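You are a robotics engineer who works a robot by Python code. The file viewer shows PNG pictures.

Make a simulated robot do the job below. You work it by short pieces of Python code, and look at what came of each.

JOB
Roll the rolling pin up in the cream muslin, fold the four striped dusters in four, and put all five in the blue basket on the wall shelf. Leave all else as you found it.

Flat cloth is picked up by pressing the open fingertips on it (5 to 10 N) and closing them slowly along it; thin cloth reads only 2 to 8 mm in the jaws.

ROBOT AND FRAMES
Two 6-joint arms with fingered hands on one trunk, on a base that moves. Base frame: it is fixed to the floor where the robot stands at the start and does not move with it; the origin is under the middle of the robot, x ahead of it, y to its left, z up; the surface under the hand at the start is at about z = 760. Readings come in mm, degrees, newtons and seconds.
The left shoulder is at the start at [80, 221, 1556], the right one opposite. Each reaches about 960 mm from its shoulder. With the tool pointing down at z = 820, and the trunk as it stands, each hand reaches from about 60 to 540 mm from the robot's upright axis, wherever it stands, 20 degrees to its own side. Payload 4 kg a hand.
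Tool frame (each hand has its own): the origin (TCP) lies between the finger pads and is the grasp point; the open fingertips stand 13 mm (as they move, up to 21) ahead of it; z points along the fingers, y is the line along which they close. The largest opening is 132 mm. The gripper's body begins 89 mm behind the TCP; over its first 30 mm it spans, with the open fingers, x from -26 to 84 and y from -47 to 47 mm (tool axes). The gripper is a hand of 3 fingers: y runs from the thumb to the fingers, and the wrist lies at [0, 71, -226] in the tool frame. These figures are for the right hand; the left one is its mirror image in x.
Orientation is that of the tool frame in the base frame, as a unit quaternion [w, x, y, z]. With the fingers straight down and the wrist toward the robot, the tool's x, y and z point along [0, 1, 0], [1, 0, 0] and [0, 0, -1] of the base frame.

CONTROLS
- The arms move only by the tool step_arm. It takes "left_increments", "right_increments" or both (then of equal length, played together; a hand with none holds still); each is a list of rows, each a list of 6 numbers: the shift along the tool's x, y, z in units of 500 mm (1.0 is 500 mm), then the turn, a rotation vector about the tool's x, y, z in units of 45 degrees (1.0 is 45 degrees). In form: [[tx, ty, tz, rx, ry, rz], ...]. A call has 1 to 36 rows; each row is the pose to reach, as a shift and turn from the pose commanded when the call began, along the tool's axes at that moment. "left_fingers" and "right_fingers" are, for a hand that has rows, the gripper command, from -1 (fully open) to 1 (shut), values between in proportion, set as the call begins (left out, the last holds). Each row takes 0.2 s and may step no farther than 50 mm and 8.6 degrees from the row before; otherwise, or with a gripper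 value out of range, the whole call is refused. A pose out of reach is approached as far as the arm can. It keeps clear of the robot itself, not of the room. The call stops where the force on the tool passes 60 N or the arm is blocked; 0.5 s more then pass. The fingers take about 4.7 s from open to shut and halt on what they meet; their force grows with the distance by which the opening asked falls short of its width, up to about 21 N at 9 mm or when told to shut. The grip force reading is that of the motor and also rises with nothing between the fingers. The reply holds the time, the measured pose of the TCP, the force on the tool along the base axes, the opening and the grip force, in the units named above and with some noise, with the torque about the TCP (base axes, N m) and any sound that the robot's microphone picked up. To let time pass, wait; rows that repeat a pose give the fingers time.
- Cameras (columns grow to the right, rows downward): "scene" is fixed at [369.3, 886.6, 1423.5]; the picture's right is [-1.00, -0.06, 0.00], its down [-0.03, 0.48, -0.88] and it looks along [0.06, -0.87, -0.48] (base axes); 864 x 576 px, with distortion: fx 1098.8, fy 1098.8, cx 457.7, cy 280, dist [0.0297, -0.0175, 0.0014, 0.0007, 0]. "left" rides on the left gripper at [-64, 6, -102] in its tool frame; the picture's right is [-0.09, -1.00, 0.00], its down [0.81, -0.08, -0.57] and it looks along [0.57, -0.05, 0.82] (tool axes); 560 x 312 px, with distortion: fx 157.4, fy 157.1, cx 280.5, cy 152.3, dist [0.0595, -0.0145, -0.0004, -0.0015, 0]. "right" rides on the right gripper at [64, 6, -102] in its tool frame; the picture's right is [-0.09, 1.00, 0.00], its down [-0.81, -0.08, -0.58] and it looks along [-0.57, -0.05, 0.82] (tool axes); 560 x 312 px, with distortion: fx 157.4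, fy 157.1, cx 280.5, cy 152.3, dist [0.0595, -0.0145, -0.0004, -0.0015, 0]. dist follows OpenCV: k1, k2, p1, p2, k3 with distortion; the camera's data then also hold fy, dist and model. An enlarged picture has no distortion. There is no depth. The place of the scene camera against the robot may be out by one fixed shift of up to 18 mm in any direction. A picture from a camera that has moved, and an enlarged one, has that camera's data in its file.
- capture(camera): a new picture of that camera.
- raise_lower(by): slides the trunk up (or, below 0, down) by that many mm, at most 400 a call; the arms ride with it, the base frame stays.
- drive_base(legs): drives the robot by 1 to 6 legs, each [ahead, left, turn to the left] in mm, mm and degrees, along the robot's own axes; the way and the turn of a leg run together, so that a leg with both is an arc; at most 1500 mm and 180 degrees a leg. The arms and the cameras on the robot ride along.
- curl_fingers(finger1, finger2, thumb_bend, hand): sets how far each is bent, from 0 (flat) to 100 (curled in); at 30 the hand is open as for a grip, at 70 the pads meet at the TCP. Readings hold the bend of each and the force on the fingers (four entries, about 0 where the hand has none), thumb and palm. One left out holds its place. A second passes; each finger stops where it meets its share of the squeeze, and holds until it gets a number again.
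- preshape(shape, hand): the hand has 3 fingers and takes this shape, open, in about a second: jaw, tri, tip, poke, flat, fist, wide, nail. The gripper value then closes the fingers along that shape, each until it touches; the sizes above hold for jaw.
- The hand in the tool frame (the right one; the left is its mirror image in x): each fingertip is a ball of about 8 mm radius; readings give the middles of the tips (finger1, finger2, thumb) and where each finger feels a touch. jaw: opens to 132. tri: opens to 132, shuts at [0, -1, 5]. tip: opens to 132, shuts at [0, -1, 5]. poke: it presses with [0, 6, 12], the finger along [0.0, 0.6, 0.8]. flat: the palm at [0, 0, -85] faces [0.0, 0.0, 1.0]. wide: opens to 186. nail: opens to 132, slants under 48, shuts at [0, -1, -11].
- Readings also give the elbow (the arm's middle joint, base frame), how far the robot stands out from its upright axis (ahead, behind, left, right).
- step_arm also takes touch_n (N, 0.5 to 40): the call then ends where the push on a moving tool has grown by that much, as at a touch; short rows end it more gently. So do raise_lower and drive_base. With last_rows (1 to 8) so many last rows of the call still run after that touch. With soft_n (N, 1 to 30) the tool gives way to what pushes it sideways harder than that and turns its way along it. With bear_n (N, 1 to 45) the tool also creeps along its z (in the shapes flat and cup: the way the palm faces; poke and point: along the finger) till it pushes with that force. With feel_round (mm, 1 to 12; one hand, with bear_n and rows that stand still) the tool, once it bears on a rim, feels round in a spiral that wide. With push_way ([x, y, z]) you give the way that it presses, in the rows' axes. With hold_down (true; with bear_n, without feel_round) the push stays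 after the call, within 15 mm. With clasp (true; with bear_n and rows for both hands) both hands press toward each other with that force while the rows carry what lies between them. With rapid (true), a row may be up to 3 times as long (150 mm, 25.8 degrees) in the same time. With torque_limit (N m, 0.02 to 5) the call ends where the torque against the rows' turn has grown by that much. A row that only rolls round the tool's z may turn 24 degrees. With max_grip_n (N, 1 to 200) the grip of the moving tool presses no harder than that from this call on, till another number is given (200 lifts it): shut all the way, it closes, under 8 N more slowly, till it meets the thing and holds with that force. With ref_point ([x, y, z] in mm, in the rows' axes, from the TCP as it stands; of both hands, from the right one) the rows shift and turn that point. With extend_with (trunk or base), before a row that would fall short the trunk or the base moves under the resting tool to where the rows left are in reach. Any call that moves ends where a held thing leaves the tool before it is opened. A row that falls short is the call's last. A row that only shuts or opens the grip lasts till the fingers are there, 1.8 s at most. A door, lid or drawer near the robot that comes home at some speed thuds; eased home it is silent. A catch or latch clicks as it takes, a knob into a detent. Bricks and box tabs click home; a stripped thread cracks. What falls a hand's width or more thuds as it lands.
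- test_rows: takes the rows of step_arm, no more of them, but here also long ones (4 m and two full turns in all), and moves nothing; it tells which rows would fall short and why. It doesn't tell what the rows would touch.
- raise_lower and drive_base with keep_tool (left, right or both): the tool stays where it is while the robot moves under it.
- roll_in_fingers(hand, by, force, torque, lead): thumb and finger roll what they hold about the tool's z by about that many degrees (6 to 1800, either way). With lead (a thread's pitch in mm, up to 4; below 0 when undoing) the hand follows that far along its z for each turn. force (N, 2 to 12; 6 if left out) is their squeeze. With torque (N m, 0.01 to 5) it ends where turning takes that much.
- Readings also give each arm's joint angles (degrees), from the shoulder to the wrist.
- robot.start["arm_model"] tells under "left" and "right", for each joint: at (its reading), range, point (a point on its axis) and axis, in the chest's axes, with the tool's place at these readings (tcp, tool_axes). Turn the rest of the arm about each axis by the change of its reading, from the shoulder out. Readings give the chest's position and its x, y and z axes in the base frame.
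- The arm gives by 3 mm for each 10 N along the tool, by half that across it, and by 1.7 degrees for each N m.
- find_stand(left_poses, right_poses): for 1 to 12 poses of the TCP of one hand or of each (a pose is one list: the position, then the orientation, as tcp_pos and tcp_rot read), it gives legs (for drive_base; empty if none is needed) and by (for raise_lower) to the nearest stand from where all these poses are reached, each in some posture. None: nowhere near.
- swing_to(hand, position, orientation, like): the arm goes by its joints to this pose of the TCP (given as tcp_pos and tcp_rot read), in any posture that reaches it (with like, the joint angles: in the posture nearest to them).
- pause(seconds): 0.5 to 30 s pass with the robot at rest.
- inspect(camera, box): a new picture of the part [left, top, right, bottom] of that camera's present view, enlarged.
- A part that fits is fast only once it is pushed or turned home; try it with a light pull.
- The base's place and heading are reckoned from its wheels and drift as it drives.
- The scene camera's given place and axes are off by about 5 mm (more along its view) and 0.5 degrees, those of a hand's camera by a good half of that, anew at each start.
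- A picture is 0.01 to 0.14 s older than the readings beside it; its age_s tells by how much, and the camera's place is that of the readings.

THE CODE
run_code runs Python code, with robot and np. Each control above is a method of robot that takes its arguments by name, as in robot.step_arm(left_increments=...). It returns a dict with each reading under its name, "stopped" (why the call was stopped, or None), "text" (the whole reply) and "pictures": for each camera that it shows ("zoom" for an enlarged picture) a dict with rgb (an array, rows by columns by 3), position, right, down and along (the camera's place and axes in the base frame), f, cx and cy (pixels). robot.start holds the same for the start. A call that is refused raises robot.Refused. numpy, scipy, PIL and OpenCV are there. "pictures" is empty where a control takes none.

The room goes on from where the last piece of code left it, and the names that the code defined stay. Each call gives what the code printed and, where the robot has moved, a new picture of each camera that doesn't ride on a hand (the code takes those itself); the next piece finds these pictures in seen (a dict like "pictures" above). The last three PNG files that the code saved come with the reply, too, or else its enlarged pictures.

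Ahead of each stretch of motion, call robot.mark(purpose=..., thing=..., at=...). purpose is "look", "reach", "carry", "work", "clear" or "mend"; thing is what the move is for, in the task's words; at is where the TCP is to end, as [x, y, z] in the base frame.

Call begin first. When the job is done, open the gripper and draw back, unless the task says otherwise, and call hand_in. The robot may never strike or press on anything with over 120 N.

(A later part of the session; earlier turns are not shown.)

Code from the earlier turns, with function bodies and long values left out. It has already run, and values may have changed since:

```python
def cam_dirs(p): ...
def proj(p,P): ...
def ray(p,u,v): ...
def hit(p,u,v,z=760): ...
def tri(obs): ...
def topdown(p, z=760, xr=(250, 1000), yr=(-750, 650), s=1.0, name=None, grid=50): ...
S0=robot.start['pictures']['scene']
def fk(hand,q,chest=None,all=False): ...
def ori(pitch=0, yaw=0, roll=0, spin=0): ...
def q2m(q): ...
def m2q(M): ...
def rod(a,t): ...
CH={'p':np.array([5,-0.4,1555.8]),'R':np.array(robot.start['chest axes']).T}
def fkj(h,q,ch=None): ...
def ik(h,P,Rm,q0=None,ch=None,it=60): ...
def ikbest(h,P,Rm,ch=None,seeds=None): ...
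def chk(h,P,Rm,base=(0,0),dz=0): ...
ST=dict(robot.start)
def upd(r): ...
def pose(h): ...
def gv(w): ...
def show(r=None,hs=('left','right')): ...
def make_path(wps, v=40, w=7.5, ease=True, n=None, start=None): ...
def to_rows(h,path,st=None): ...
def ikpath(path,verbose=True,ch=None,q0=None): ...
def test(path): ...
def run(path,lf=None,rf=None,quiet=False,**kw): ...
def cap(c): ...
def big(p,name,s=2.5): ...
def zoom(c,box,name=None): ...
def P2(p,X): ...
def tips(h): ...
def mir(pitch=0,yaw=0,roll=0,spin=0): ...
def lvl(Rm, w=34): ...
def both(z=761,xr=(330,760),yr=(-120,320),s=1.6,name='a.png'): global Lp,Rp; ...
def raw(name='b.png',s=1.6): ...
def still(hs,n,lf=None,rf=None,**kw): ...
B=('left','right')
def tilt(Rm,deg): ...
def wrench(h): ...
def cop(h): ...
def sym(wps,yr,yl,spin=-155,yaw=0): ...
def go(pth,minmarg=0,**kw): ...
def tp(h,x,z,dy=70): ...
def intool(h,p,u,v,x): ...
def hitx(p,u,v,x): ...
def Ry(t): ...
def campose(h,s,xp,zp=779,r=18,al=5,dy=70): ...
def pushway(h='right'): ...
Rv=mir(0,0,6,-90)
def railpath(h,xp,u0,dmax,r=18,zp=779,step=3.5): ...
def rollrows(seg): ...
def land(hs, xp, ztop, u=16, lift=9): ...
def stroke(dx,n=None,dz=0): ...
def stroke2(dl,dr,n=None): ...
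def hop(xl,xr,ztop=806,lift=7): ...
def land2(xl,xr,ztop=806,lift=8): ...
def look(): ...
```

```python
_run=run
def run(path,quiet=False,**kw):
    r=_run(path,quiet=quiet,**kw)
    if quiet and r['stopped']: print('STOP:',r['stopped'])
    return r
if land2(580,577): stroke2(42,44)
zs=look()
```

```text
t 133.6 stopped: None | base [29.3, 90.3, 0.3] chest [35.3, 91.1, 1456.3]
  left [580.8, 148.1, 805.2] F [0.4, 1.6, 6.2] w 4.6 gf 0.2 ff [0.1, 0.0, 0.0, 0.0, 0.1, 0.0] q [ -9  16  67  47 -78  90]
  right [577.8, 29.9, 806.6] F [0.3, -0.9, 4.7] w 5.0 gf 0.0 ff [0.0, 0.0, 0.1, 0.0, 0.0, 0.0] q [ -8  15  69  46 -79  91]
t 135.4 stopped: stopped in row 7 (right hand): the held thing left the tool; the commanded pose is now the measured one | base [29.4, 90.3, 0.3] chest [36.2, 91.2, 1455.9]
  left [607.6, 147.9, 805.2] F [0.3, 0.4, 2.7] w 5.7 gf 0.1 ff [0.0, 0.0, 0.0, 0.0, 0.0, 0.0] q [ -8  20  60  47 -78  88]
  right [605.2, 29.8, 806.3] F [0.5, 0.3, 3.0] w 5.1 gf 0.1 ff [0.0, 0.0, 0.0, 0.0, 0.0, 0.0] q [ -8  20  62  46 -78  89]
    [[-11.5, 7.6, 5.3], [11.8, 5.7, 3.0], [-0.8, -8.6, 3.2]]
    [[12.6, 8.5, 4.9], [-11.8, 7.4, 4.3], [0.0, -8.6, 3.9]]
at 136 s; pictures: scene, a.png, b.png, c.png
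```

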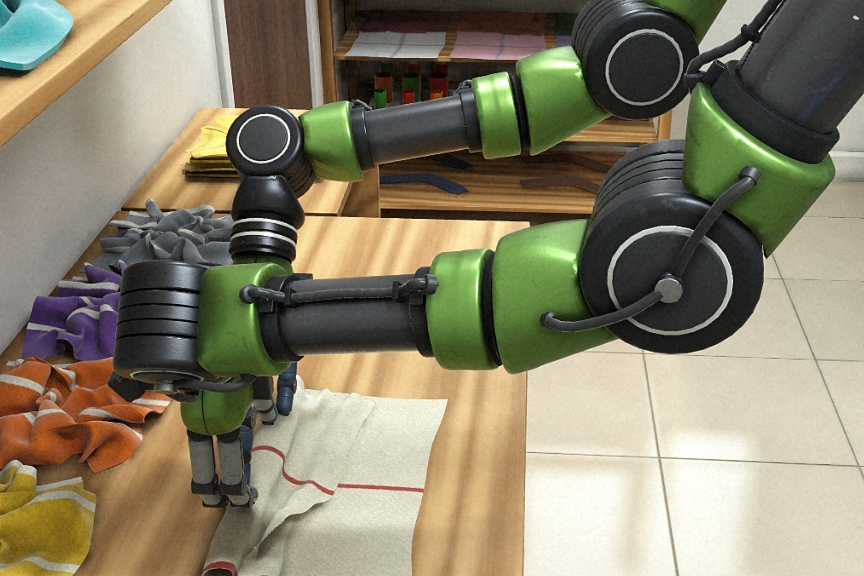

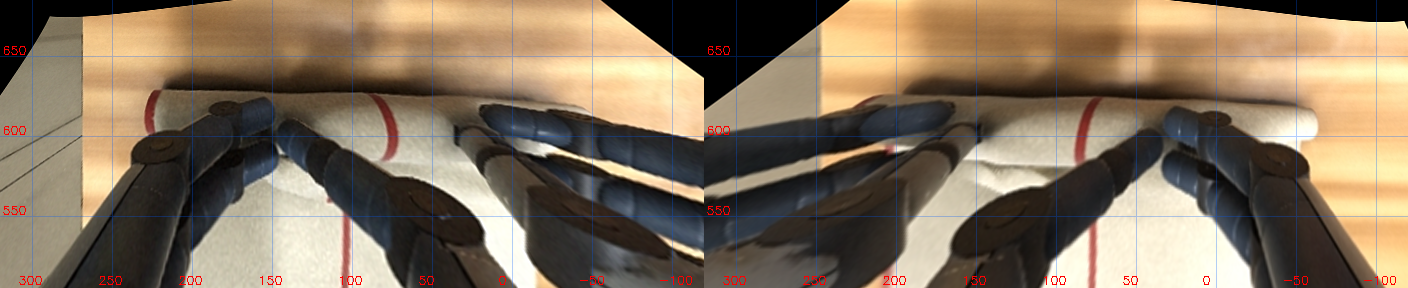

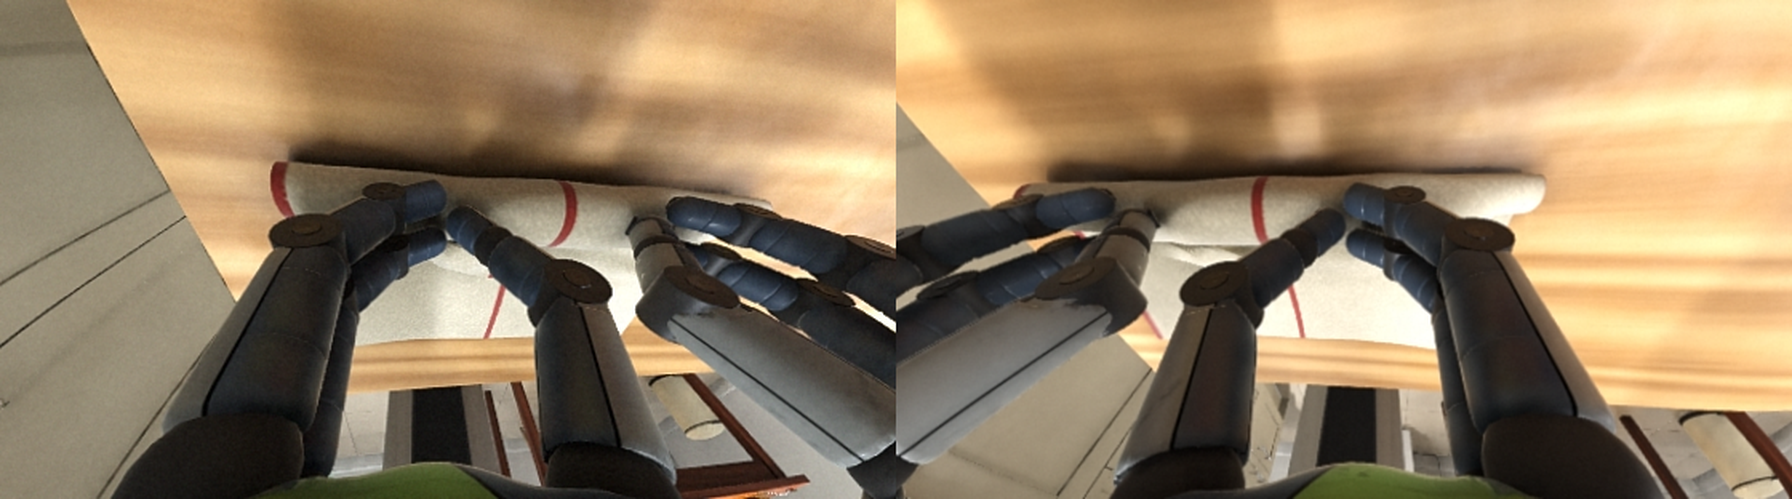

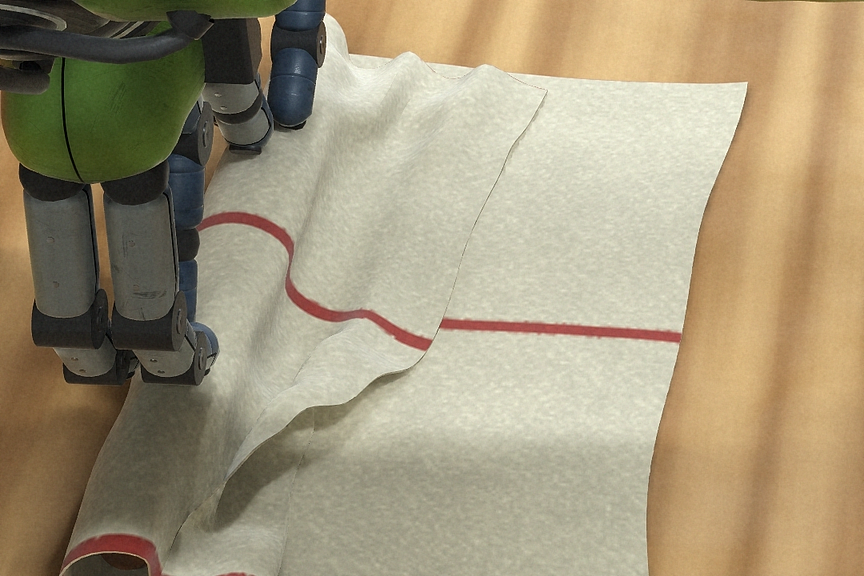

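```python
def runc(path,**kw):
    # run a path; go on with the rest after a spurious 'held thing left' stop
    for k in range(4):
        r=_run(path,quiet=True,**kw)
        if not r['stopped']: break
        print('STOP:',r['stopped'][:70])
        if 'held thing' not in r['stopped']: break
        h0=list(path)[0]; d=[np.linalg.norm(p-pose(h0)[0]) for p,_ in path[h0]]; i=int(np.argmin(d))+1
        if i>=len(d): break
        path={h:l[i:] for h,l in path.items()}; kw.pop('lf',None); kw.pop('rf',None)
    return r
run_keep=run
def stroke2(dl,dr,n=None):
    n=n or max(2,int(round(max(abs(dl),abs(dr))/7)))
    fr=[0.25/n]+[i/n for i in range(1,n+1)]; d={'left':dl,'right':dr}
    pth={h:[(pose(h)[0]+[d[h]*f,0,-0.7],pose(h)[1]) for f in fr] for h in B}
    r=runc(pth,bear_n=6); show(r,B)
def land2(xl,xr,ztop=806,lift=7):
    X={'left':xl,'right':xr}; pth={}
    for h in B:
        P=pose(h)[0]; zz=ztop+lift; y=tp(h,0,0,59)[1]
        pth[h]=[(np.array([P[0]+f*(X[h]-P[0]),y,z]),Rv[h]) for f,z in ((0.0,zz),(0.5,zz+1),(1,zz-1),(1,ztop+1))]
    r=runc(pth)
    for k in range(2):
        r=upd(robot.step_arm(**{h+'_increments':[[0.]*6]*2 for h in B},bear_n=6))
        if all(ST[h+'_ft_force'][2]>2.5 for h in B): break
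    show(r,B); return all(ST[h+'_ft_force'][2]>2.5 for h in B)
stroke2(18,19)
print(ikbest('right',[690,30,806],Rv['right'],CH))
if land2(616-9,612-9): stroke2(42,45)
def look():
    x=pose('right')[0][0]
    both(785,(int(x-110),int(x+70)),(-120,320)); raw(); return zoom('scene',[130,370,439,576],'c.png')
zs=look()
```

```text
t 139.8 stopped: None | base [29.3, 90.3, 0.3] chest [36.4, 91.3, 1456.0]
  left [626.0, 147.5, 804.6] F [0.1, 1.6, 5.5] w 5.7 gf 0.1 ff [0.0, 0.0, 0.0, 0.1, 0.1, 0.0] q [ -8  24  54  47 -76  86]
  right [624.4, 30.0, 805.4] F [-0.5, -0.1, 3.8] w 5.2 gf 0.0 ff [0.0, 0.0, 0.0, 0.0, 0.1, 0.1] q [ -7  24  55  47 -77  87]
None
t 142.2 stopped: None | base [29.3, 90.3, 0.3] chest [35.6, 91.2, 1456.2]
  left [606.4, 147.8, 805.0] F [0.1, 0.6, 5.8] w 5.1 gf 0.0 ff [0.0, 0.0, 0.0, 0.0, 0.1, 0.0] q [ -8  20  60  47 -77  88]
  right [602.6, 30.1, 806.0] F [0.7, -0.5, 5.3] w 4.3 gf 0.1 ff [0.0, 0.0, 0.1, 0.0, 0.0, 0.0] q [ -7  19  62  47 -78  88]
STOP: stopped in row 7 (left hand): the held thing left the tool; the comman
t 145.1 stopped: None | base [29.3, 90.3, 0.3] chest [36.4, 91.1, 1456.1]
  left [648.5, 148.2, 804.4] F [0.0, 0.8, 5.1] w 5.7 gf 0.1 ff [0.0, 0.0, 0.0, 0.0, 0.0, 0.0] q [ -8  30  45  48 -74  84]
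  right [647.9, 30.3, 805.2] F [-0.7, -1.1, 6.4] w 5.2 gf 0.1 ff [0.1, 0.0, 0.0, 0.0, 0.0, 0.0] q [ -7  29  46  48 -75  84]
at 145 s; pictures: scene, a.png, b.png, c.png
```

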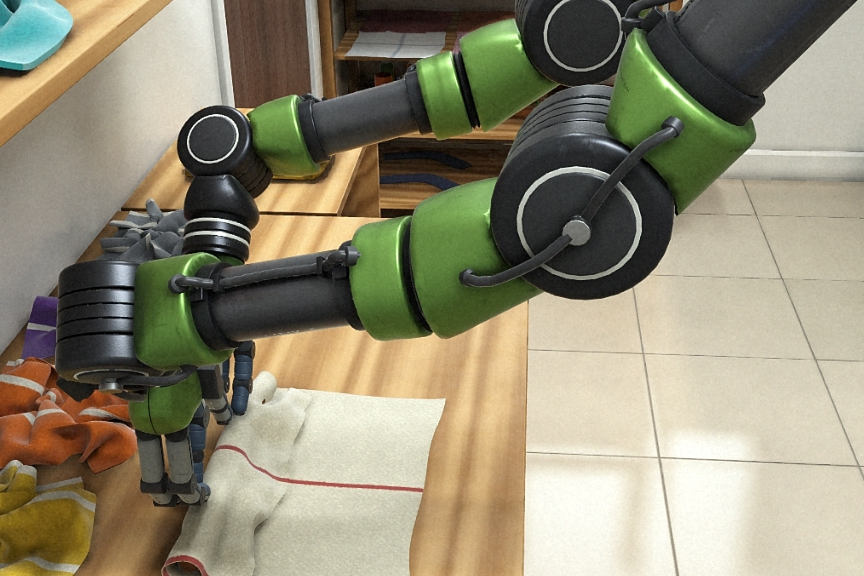

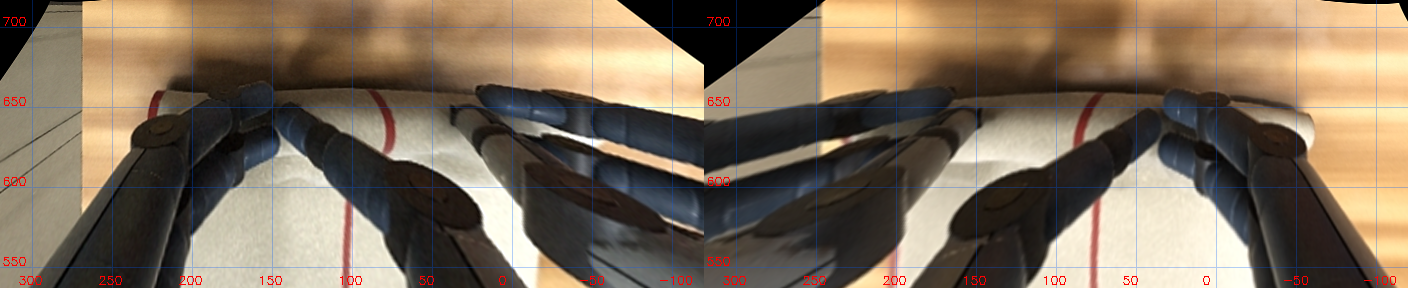

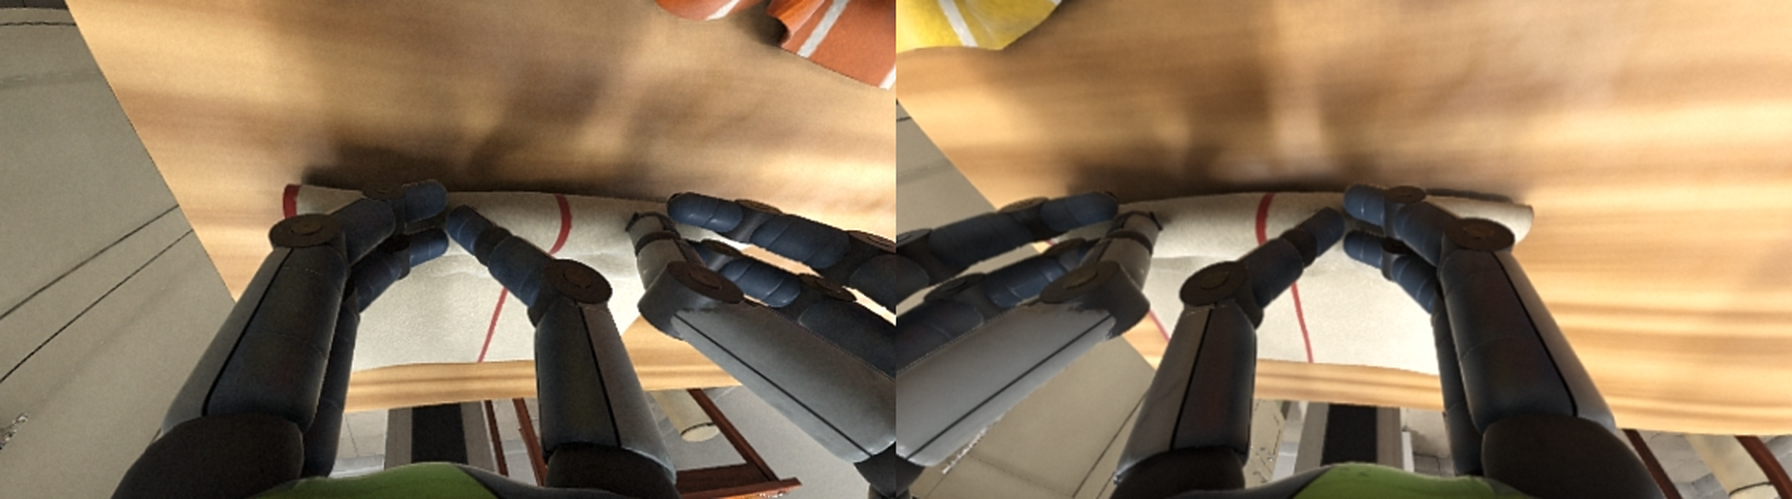

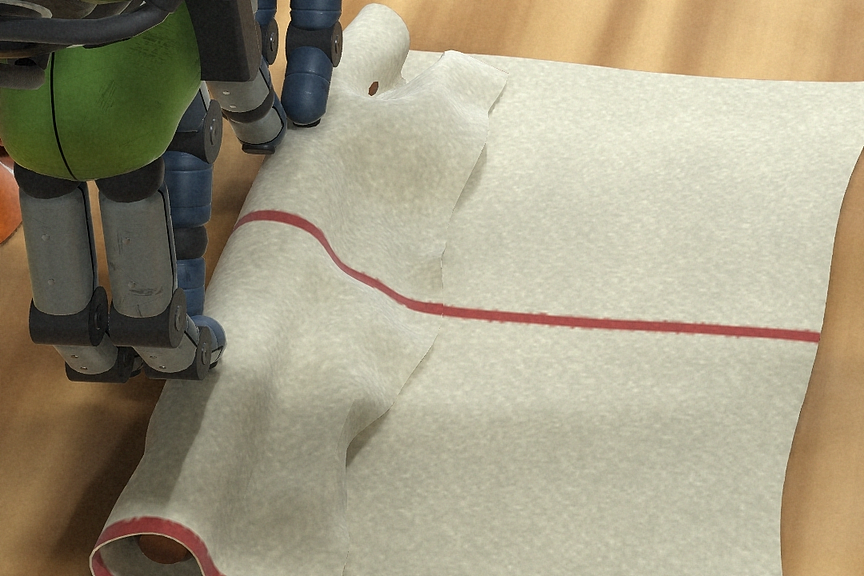

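```python
r=runc({h:[(pose(h)[0]+np.array(d),Rv[h]) for d in ([0,0,7],[-10,0,12],[-20,0,13])] for h in B})
r=upd(robot.raise_lower(by=-60,keep_tool='both')); show(r)
zs=look()
```

```text
t 148.0 stopped: None | base [29.3, 90.3, 0.3] chest [37.0, 91.2, 1396.2]
  left [628.0, 147.6, 816.0] F [0.3, 0.7, -0.1] w 5.7 gf 0.0 ff [0.0, 0.0, 0.0, 0.0, 0.1, 0.0] q [ -8  22  70  46 -85  96]
  right [627.2, 30.6, 816.8] F [0.2, -0.1, 0.6] w 5.2 gf 0.0 ff [0.1, 0.0, 0.1, 0.1, 0.1, 0.0] q [ -7  21  71  46 -86  96]
at 148 s; pictures: scene, a.png, b.png, c.png
```

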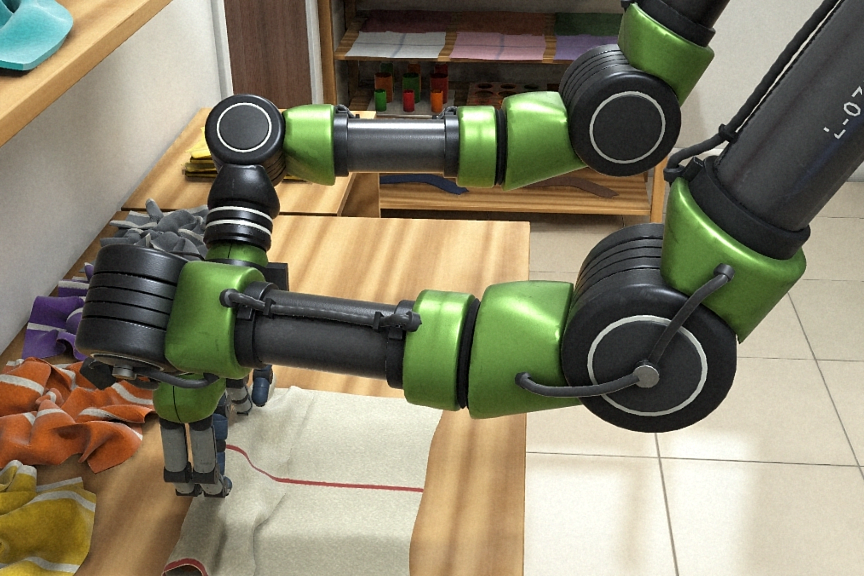

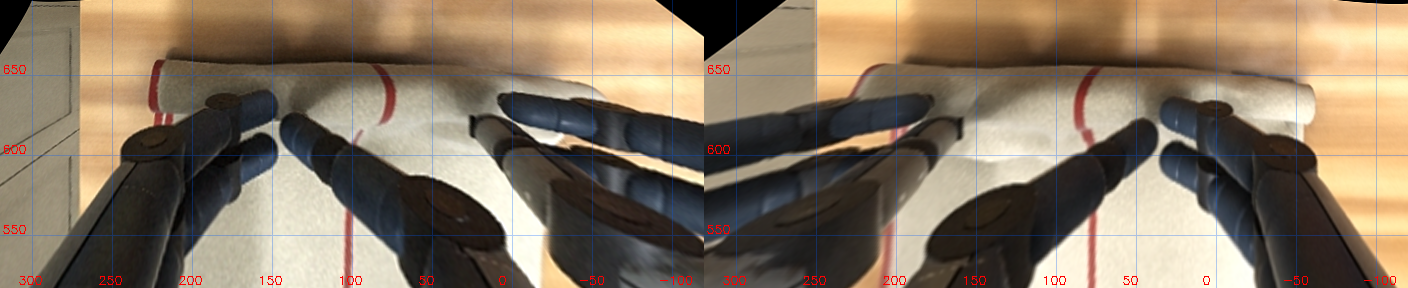

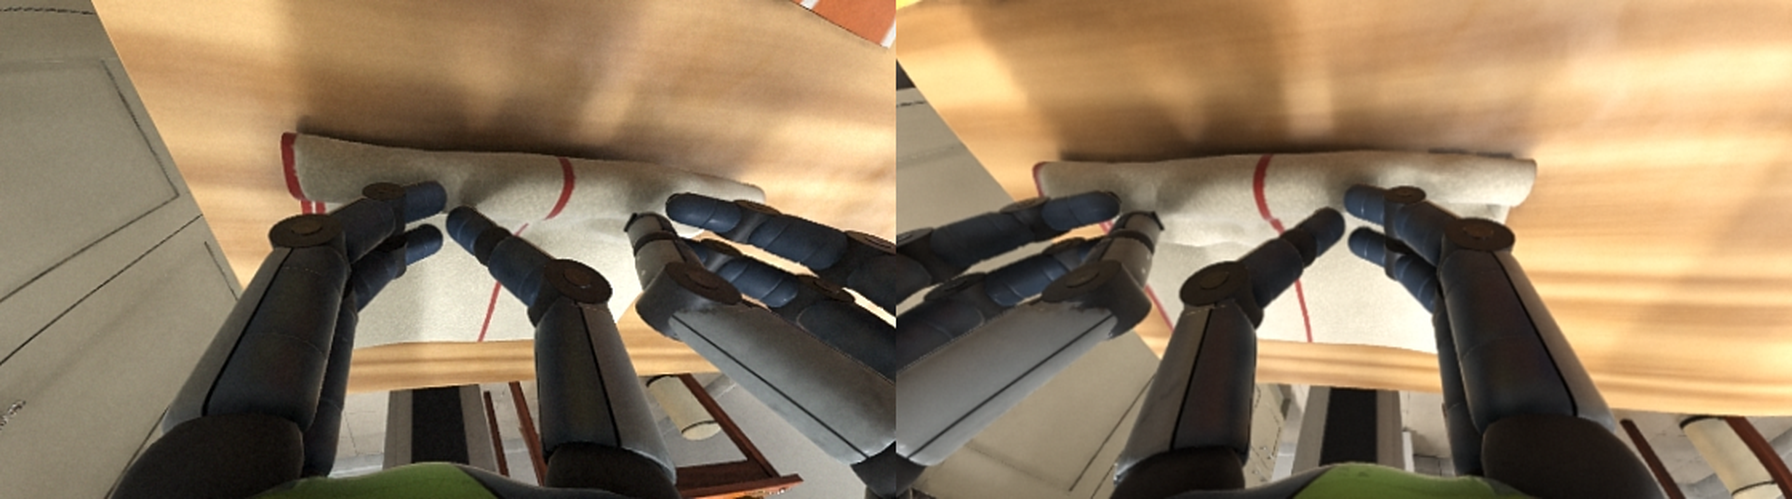

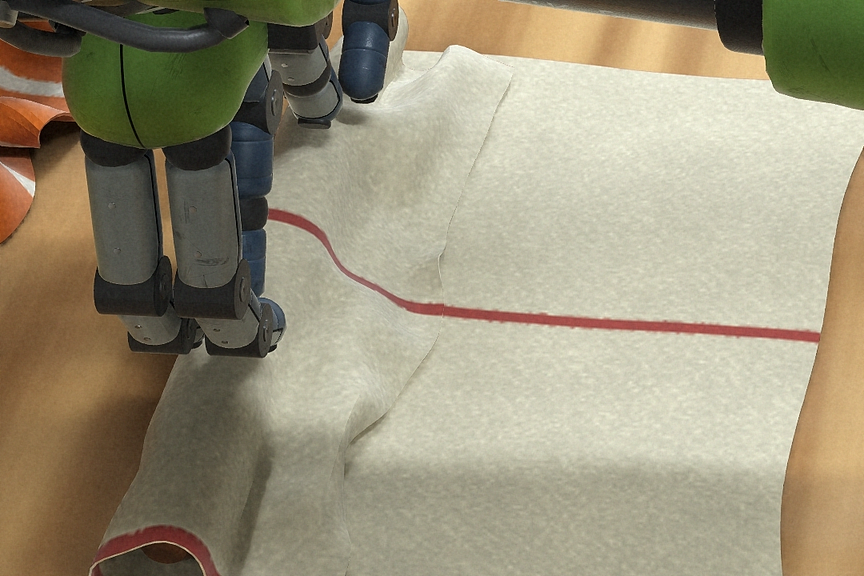

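```python
def down(xl,xr,ztop=806):
    X={'left':xl,'right':xr}
    r=runc({h:[(np.array(tp(h,X[h],z,59)),Rv[h]) for z in (ztop+5,ztop+1)] for h in B})
    for k in range(2):
        r=upd(robot.step_arm(**{h+'_increments':[[0.]*6]*2 for h in B},bear_n=6))
        if all(ST[h+'_ft_force'][2]>2.5 for h in B): break
    show(r,B); return all(ST[h+'_ft_force'][2]>2.5 for h in B)
if down(629,625): stroke2(48,53)
def look():
    x=pose('right')[0][0]
    both(785,(int(x-110),int(x+70)),(-120,320)); raw(); return zoom('scene',[100,370,409,576],'c.png')
zs=look()
```

```text
t 149.7 stopped: None | base [29.3, 90.3, 0.3] chest [35.5, 91.1, 1396.5]
  left [629.4, 148.3, 805.3] F [-0.3, 1.1, 6.0] w 5.0 gf 0.1 ff [0.1, 0.0, 0.0, 0.1, 0.0, 0.0] q [ -8  22  67  46 -84  95]
  right [624.9, 29.5, 806.5] F [0.5, -1.2, 4.6] w 4.5 gf 0.0 ff [0.1, 0.0, 0.1, 0.0, 0.0, 0.1] q [ -7  21  69  45 -85  95]
STOP: stopped in row 6 (left hand): the held thing left the tool; the comman
STOP: stopped in row 5 (right hand): the held thing left the tool; the comma
t 154.0 stopped: None | base [29.3, 90.3, 0.3] chest [37.0, 91.1, 1396.2]
  left [678.1, 148.6, 804.0] F [0.9, -0.2, 2.6] w 5.5 gf 0.1 ff [0.0, 0.0, 0.0, 0.0, 0.1, 0.0] q [ -7  32  52  46 -80  90]
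  right [678.4, 29.8, 804.9] F [-0.3, -0.4, 4.2] w 5.5 gf 0.1 ff [0.1, 0.0, 0.0, 0.0, 0.0, 0.0] q [ -7  32  52  46 -81  90]
at 154 s; pictures: scene, a.png, b.png, c.png
```

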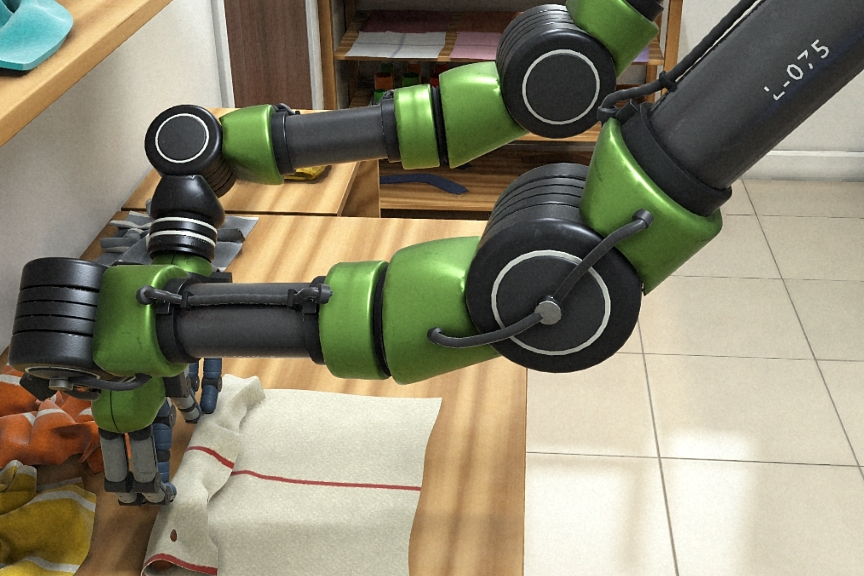

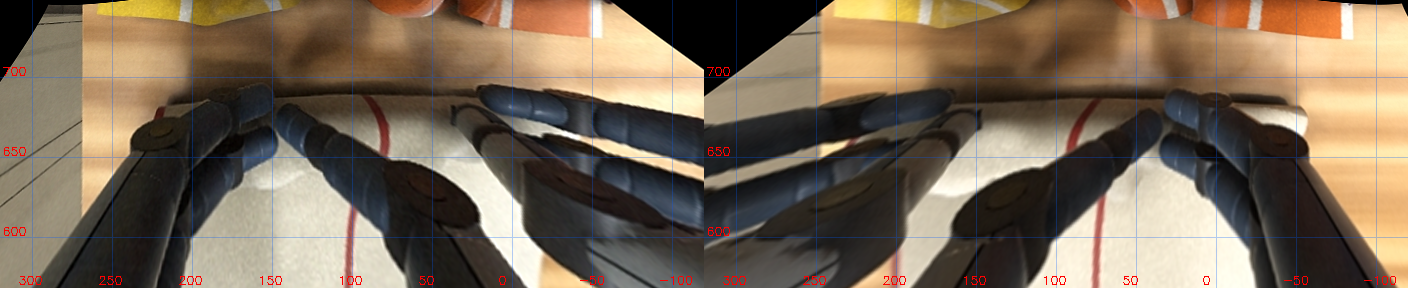

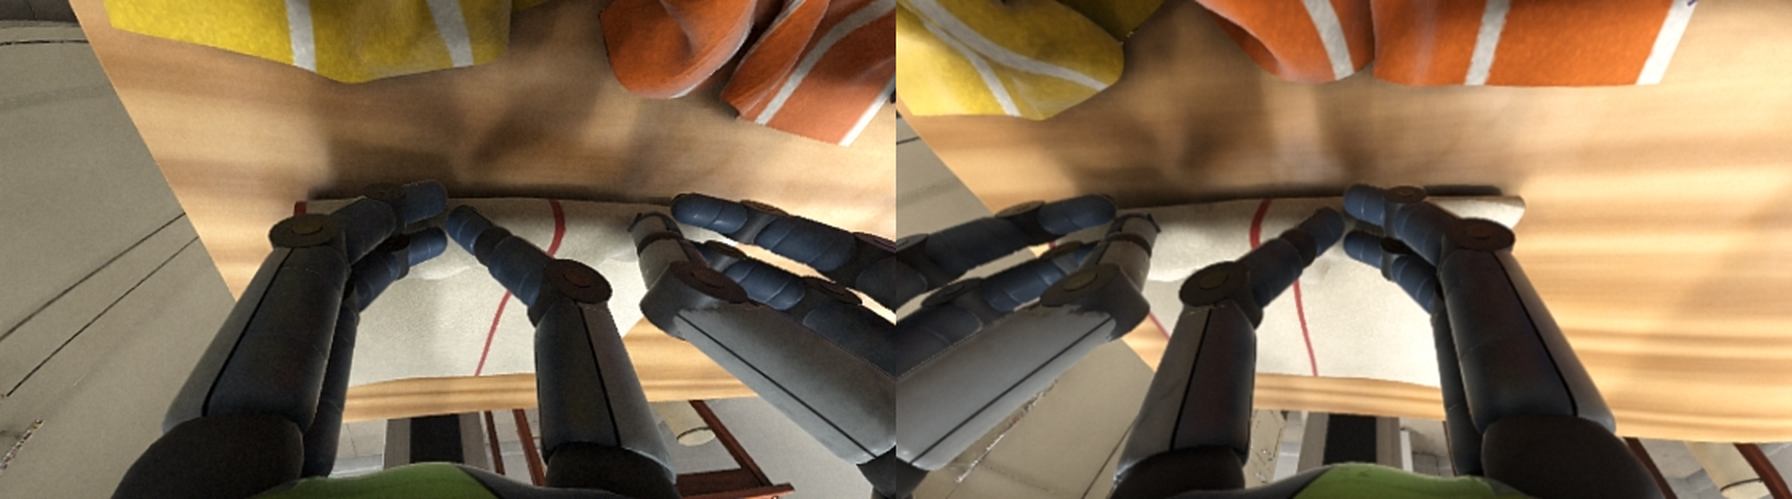

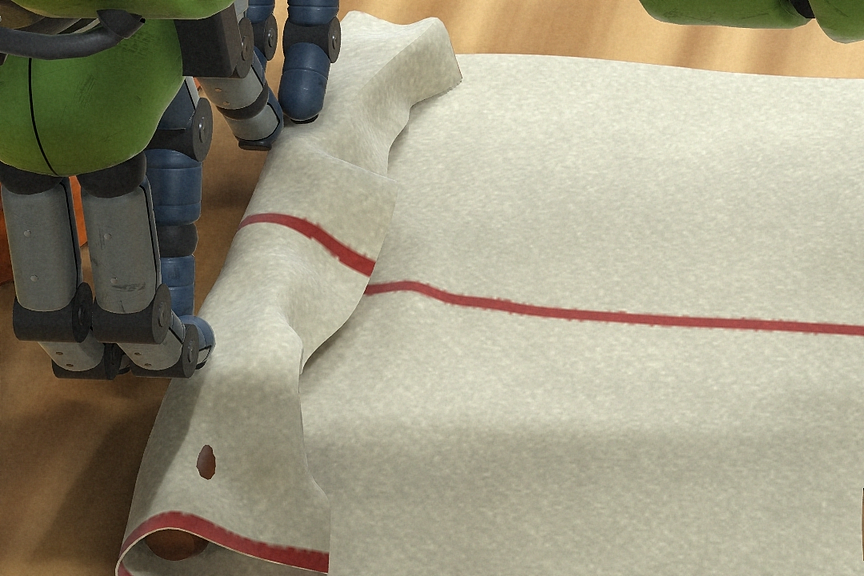

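```python
robot.mark(purpose='work',thing='rolling pin in the muslin',at=[470,30,806])
stroke2(-46,-46)
def look():
    x=pose('right')[0][0]
    both(785,(int(x-110),int(x+70)),(-120,320)); raw(); u=int(np.clip(proj(S0,[x-20,90,780])[0][0]-140,0,555)); return zoom('scene',[u,370,u+309,576],'c.png')
zs=look()
```

```text
t 156.2 stopped: None | base [29.3, 90.3, 0.3] chest [34.7, 91.2, 1396.3]
  left [631.5, 148.4, 804.6] F [0.2, 0.3, 8.2] w 4.0 gf 0.0 ff [0.0, 0.0, 0.1, 0.1, 0.1, 0.0] q [ -8  23  66  46 -84  95]
  right [632.1, 30.2, 804.8] F [0.0, -0.2, 6.5] w 4.5 gf 2.3 ff [0.0, 0.0, 0.0, 0.0, 4.2, 0.0] q [ -7  23  67  46 -84  95]
at 157 s; pictures: scene, a.png, b.png, c.png
```

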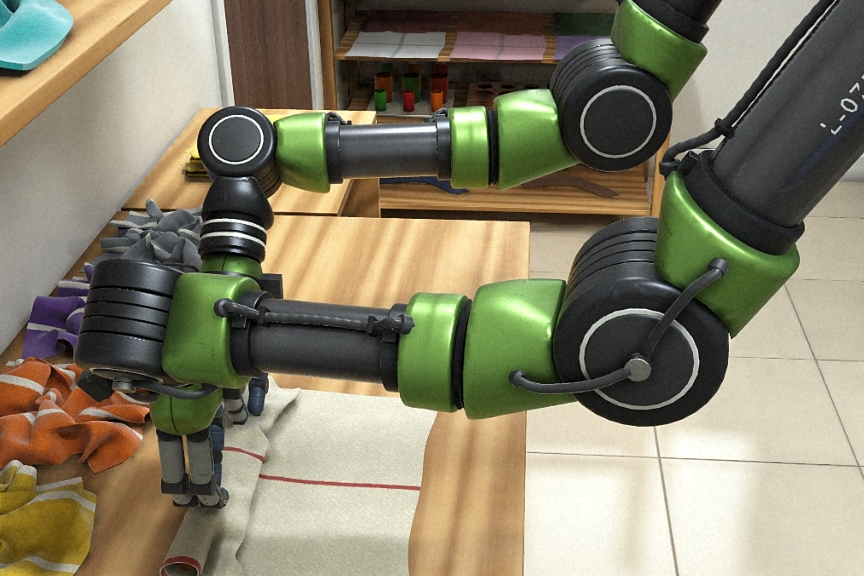

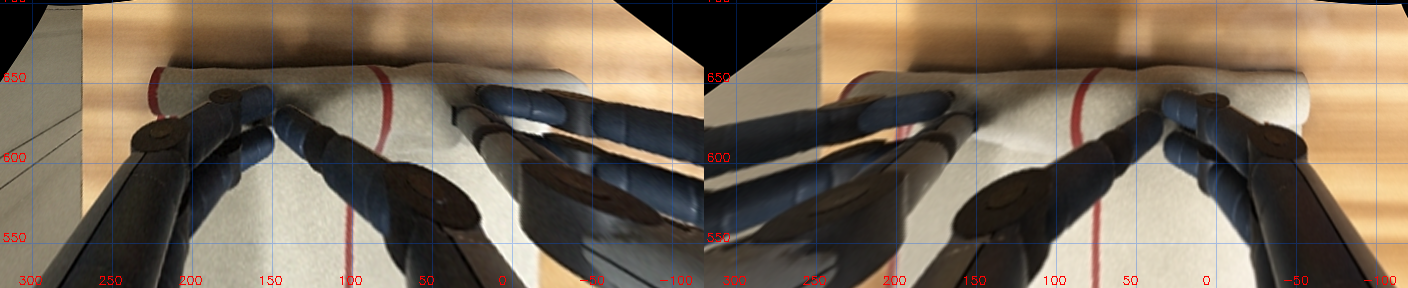

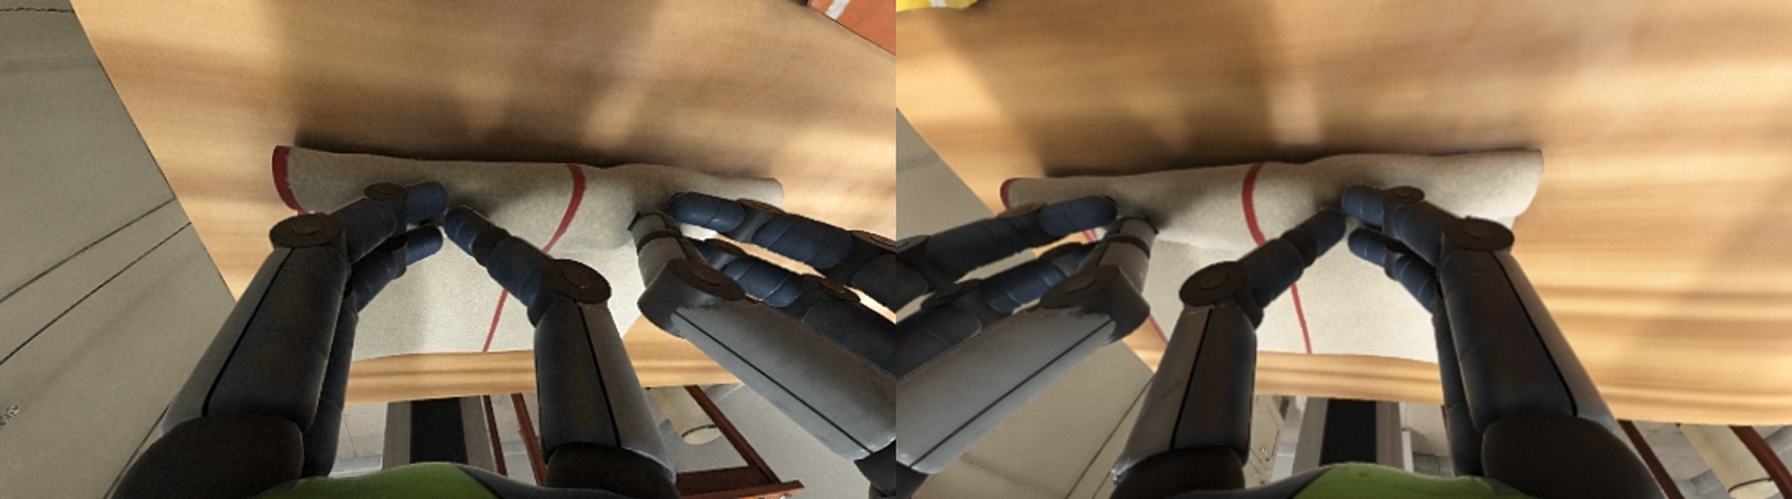

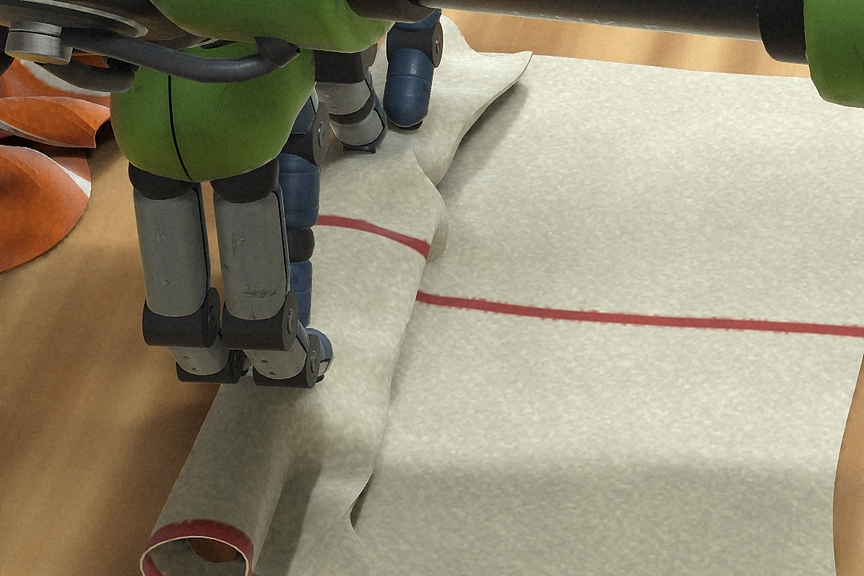

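```python
def step1(h,x,ztop=805.5,lift=7):
    P=pose(h)[0]; y=tp(h,0,0,59)[1]; zz=ztop+lift
    r=runc({h:[(np.array([P[0]+f*(x-P[0]),y,z]),Rv[h]) for f,z in ((0.0,zz),(0.5,zz+1),(1,zz-1),(1,ztop+1),(1,ztop-1.0))]})
    print(h,ST[h+'_tcp_pos'],ST['left_ft_force'],ST['right_ft_force'])
XP=643
step1('left',XP+13); step1('right',XP+13)
ok=all(ST[h+'_ft_force'][2]>1.0 for h in B); print(ok)
if ok: stroke2(-46,-46)
zs=look()
```

```text
STOP: stopped in row 4 (left hand): the held thing left the tool; the comman
left [655.9, 148.2, 805.1] [0.1, 0.1, -0.6] [0.1, 1.0, 4.3]
STOP: stopped in row 3 (right hand): the held thing left the tool; the comma
right [656.5, 29.7, 805.1] [0.4, 0.1, -0.3] [-0.2, -0.3, 0.5]
False
at 164 s; pictures: scene, a.png, b.png, c.png
```

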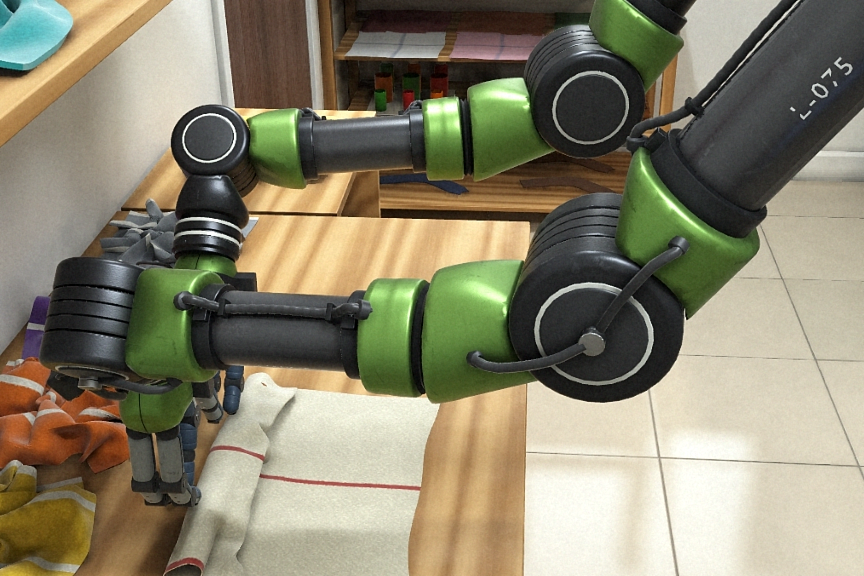

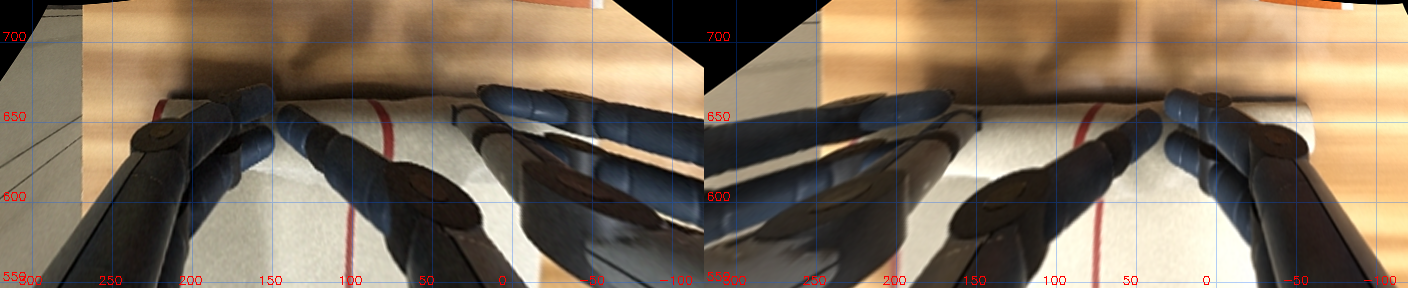

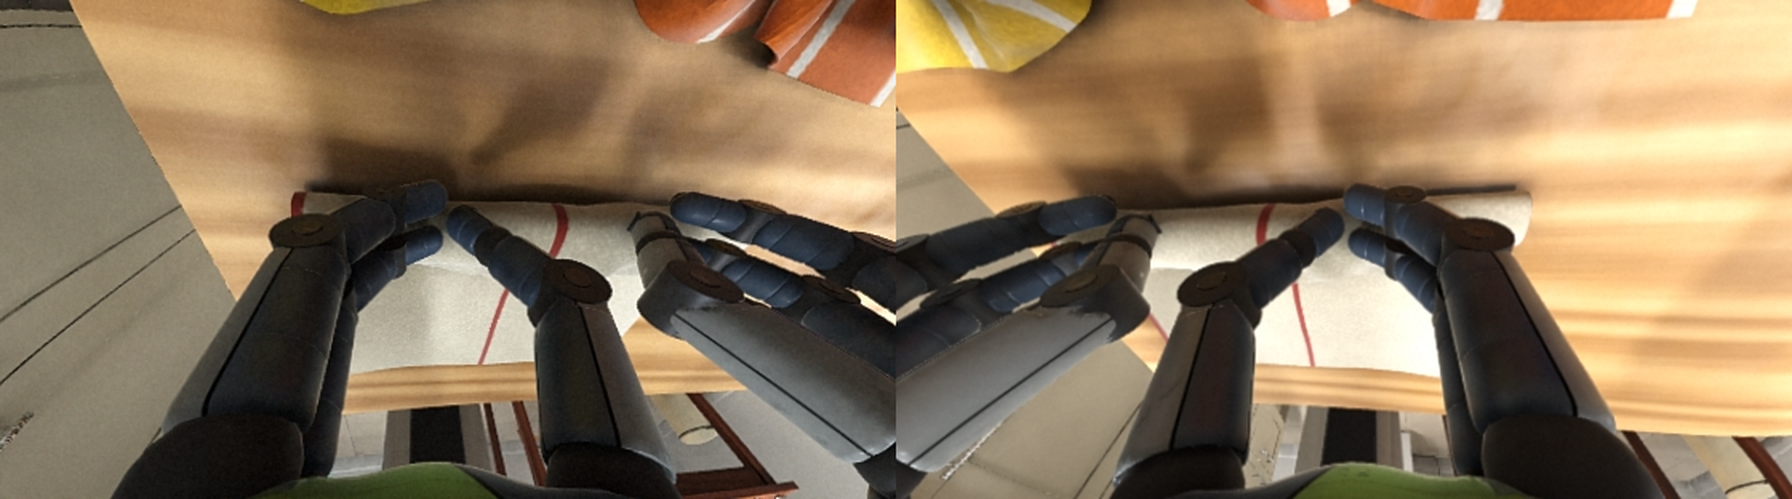

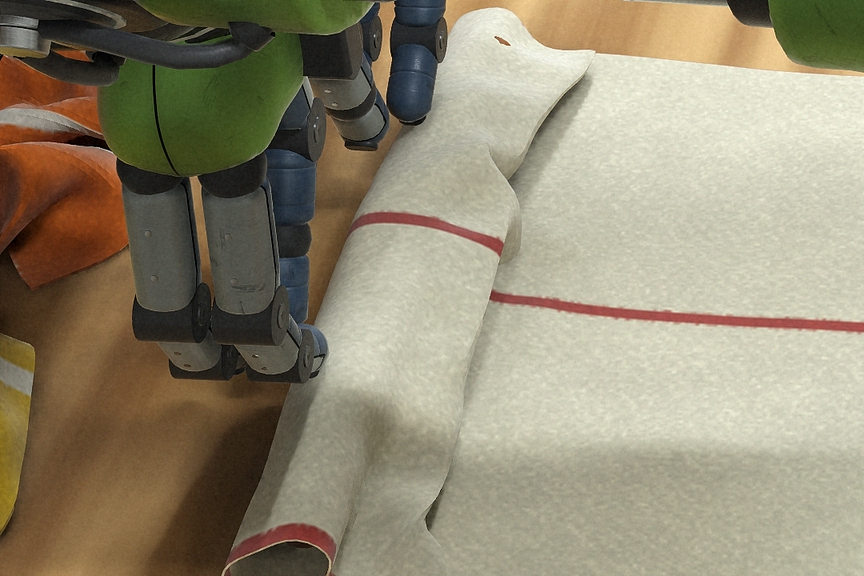

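```python
def press(nmax=2):
    for k in range(nmax):
        r=upd(robot.step_arm(**{h+'_increments':[[0.]*6]*2 for h in B},bear_n=6))
        if all(ST[h+'_ft_force'][2]>2.0 for h in B): return True
    show(r,B); return False
if press(): stroke2(-47,-47)
zs=look()
```

```text
t 165.4 stopped: None | base [29.3, 90.3, 0.3] chest [37.3, 91.2, 1396.2]
  left [655.9, 147.3, 795.5] F [0.4, 0.6, 0.1] w 5.5 gf 0.0 ff [0.0, 0.0, 0.0, 0.1, 0.0, 0.1] q [ -8  28  58  46 -81  92]
  right [656.0, 30.9, 796.2] F [-0.1, -0.1, 0.3] w 5.5 gf 0.1 ff [0.0, 0.0, 0.0, 0.0, 0.1, 0.1] q [ -7  27  58  46 -82  92]
at 165 s; pictures: scene, a.png, b.png, c.png
```

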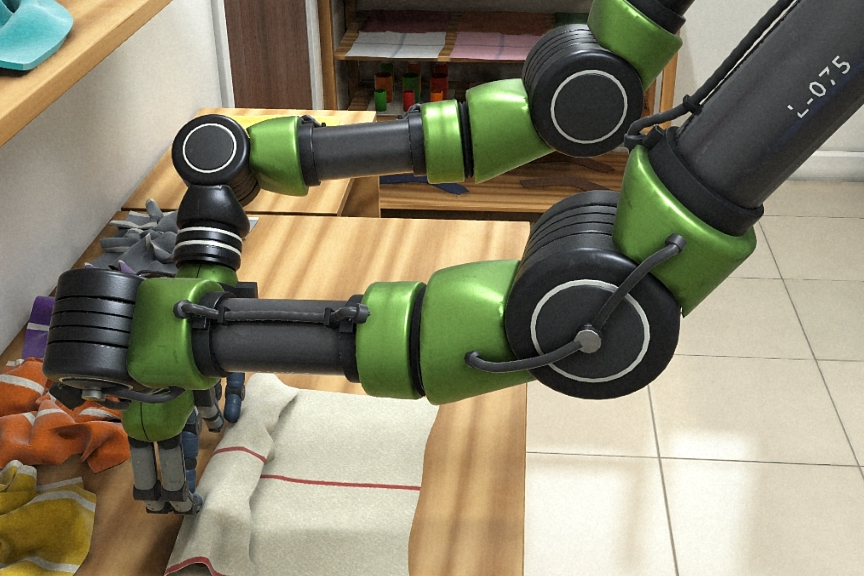

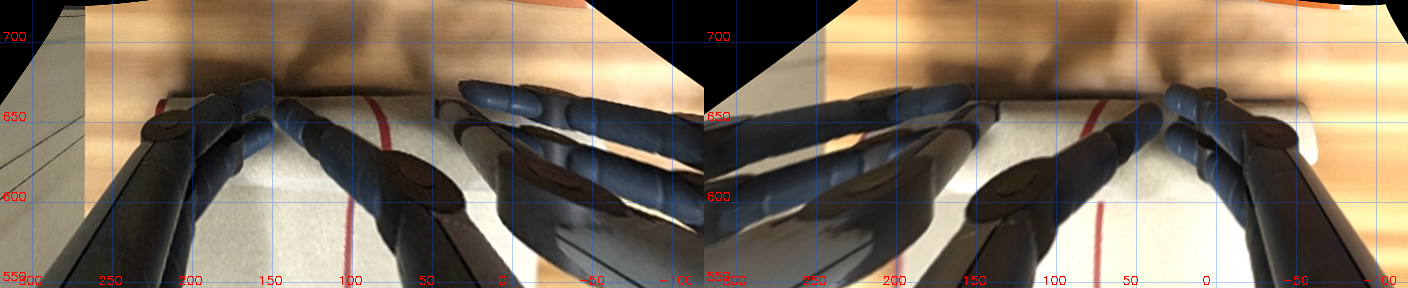

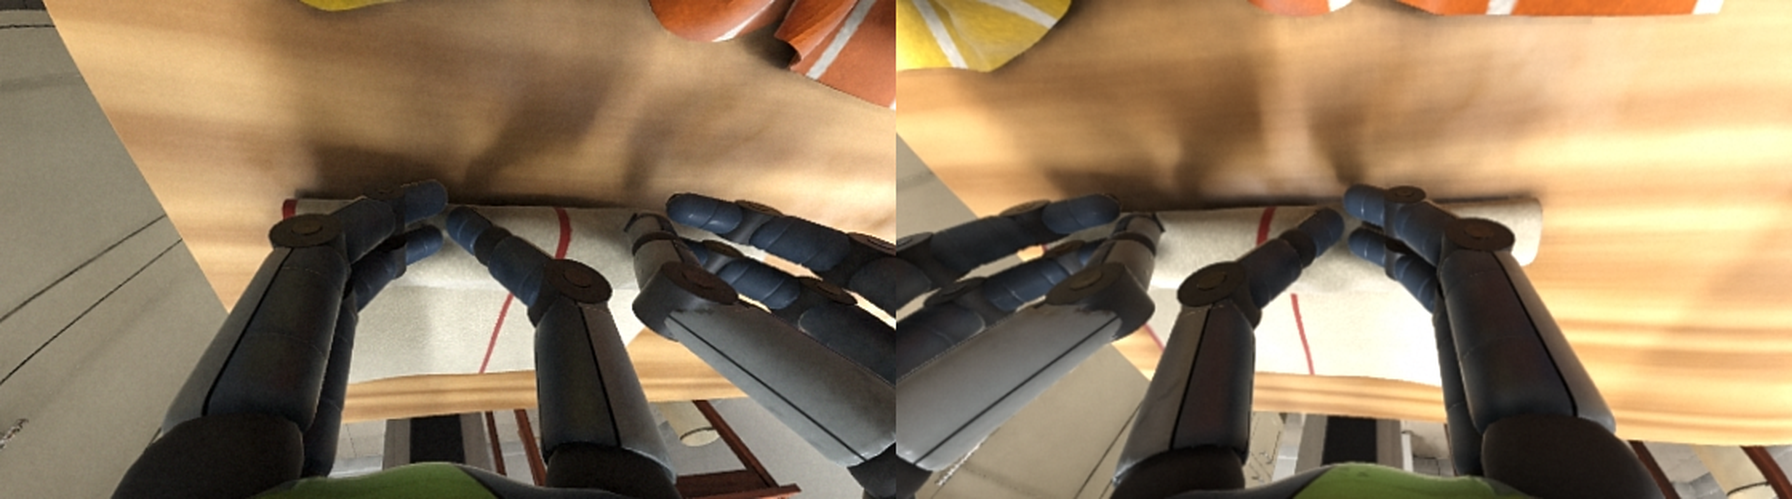

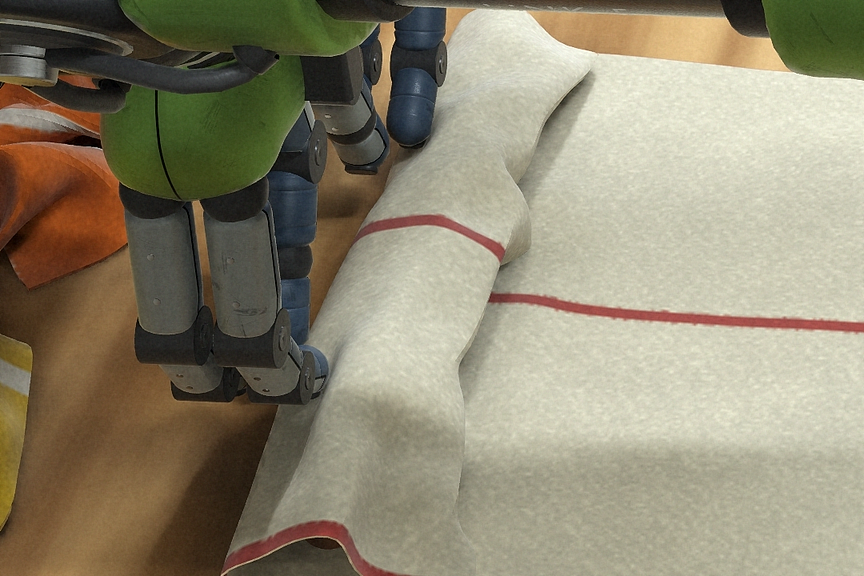

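```python
print(hit(zs,437,219,793),hit(zs,322,524,788),hit(zs,325,545,772),hit(zs,495,12,790))
z2=zoom('scene',[150,500,264,576],'a.png'); z3=zoom('scene',[200,360,314,436],'b.png')
```

```text
[622.08157809  79.79248196 793.        ] [623.59249708 219.02304636 788.        ] [626.71237978 210.94302536 772.        ] [631.09284361 -47.85487553 790.        ]
at 165 s; pictures: a.png, b.png
```

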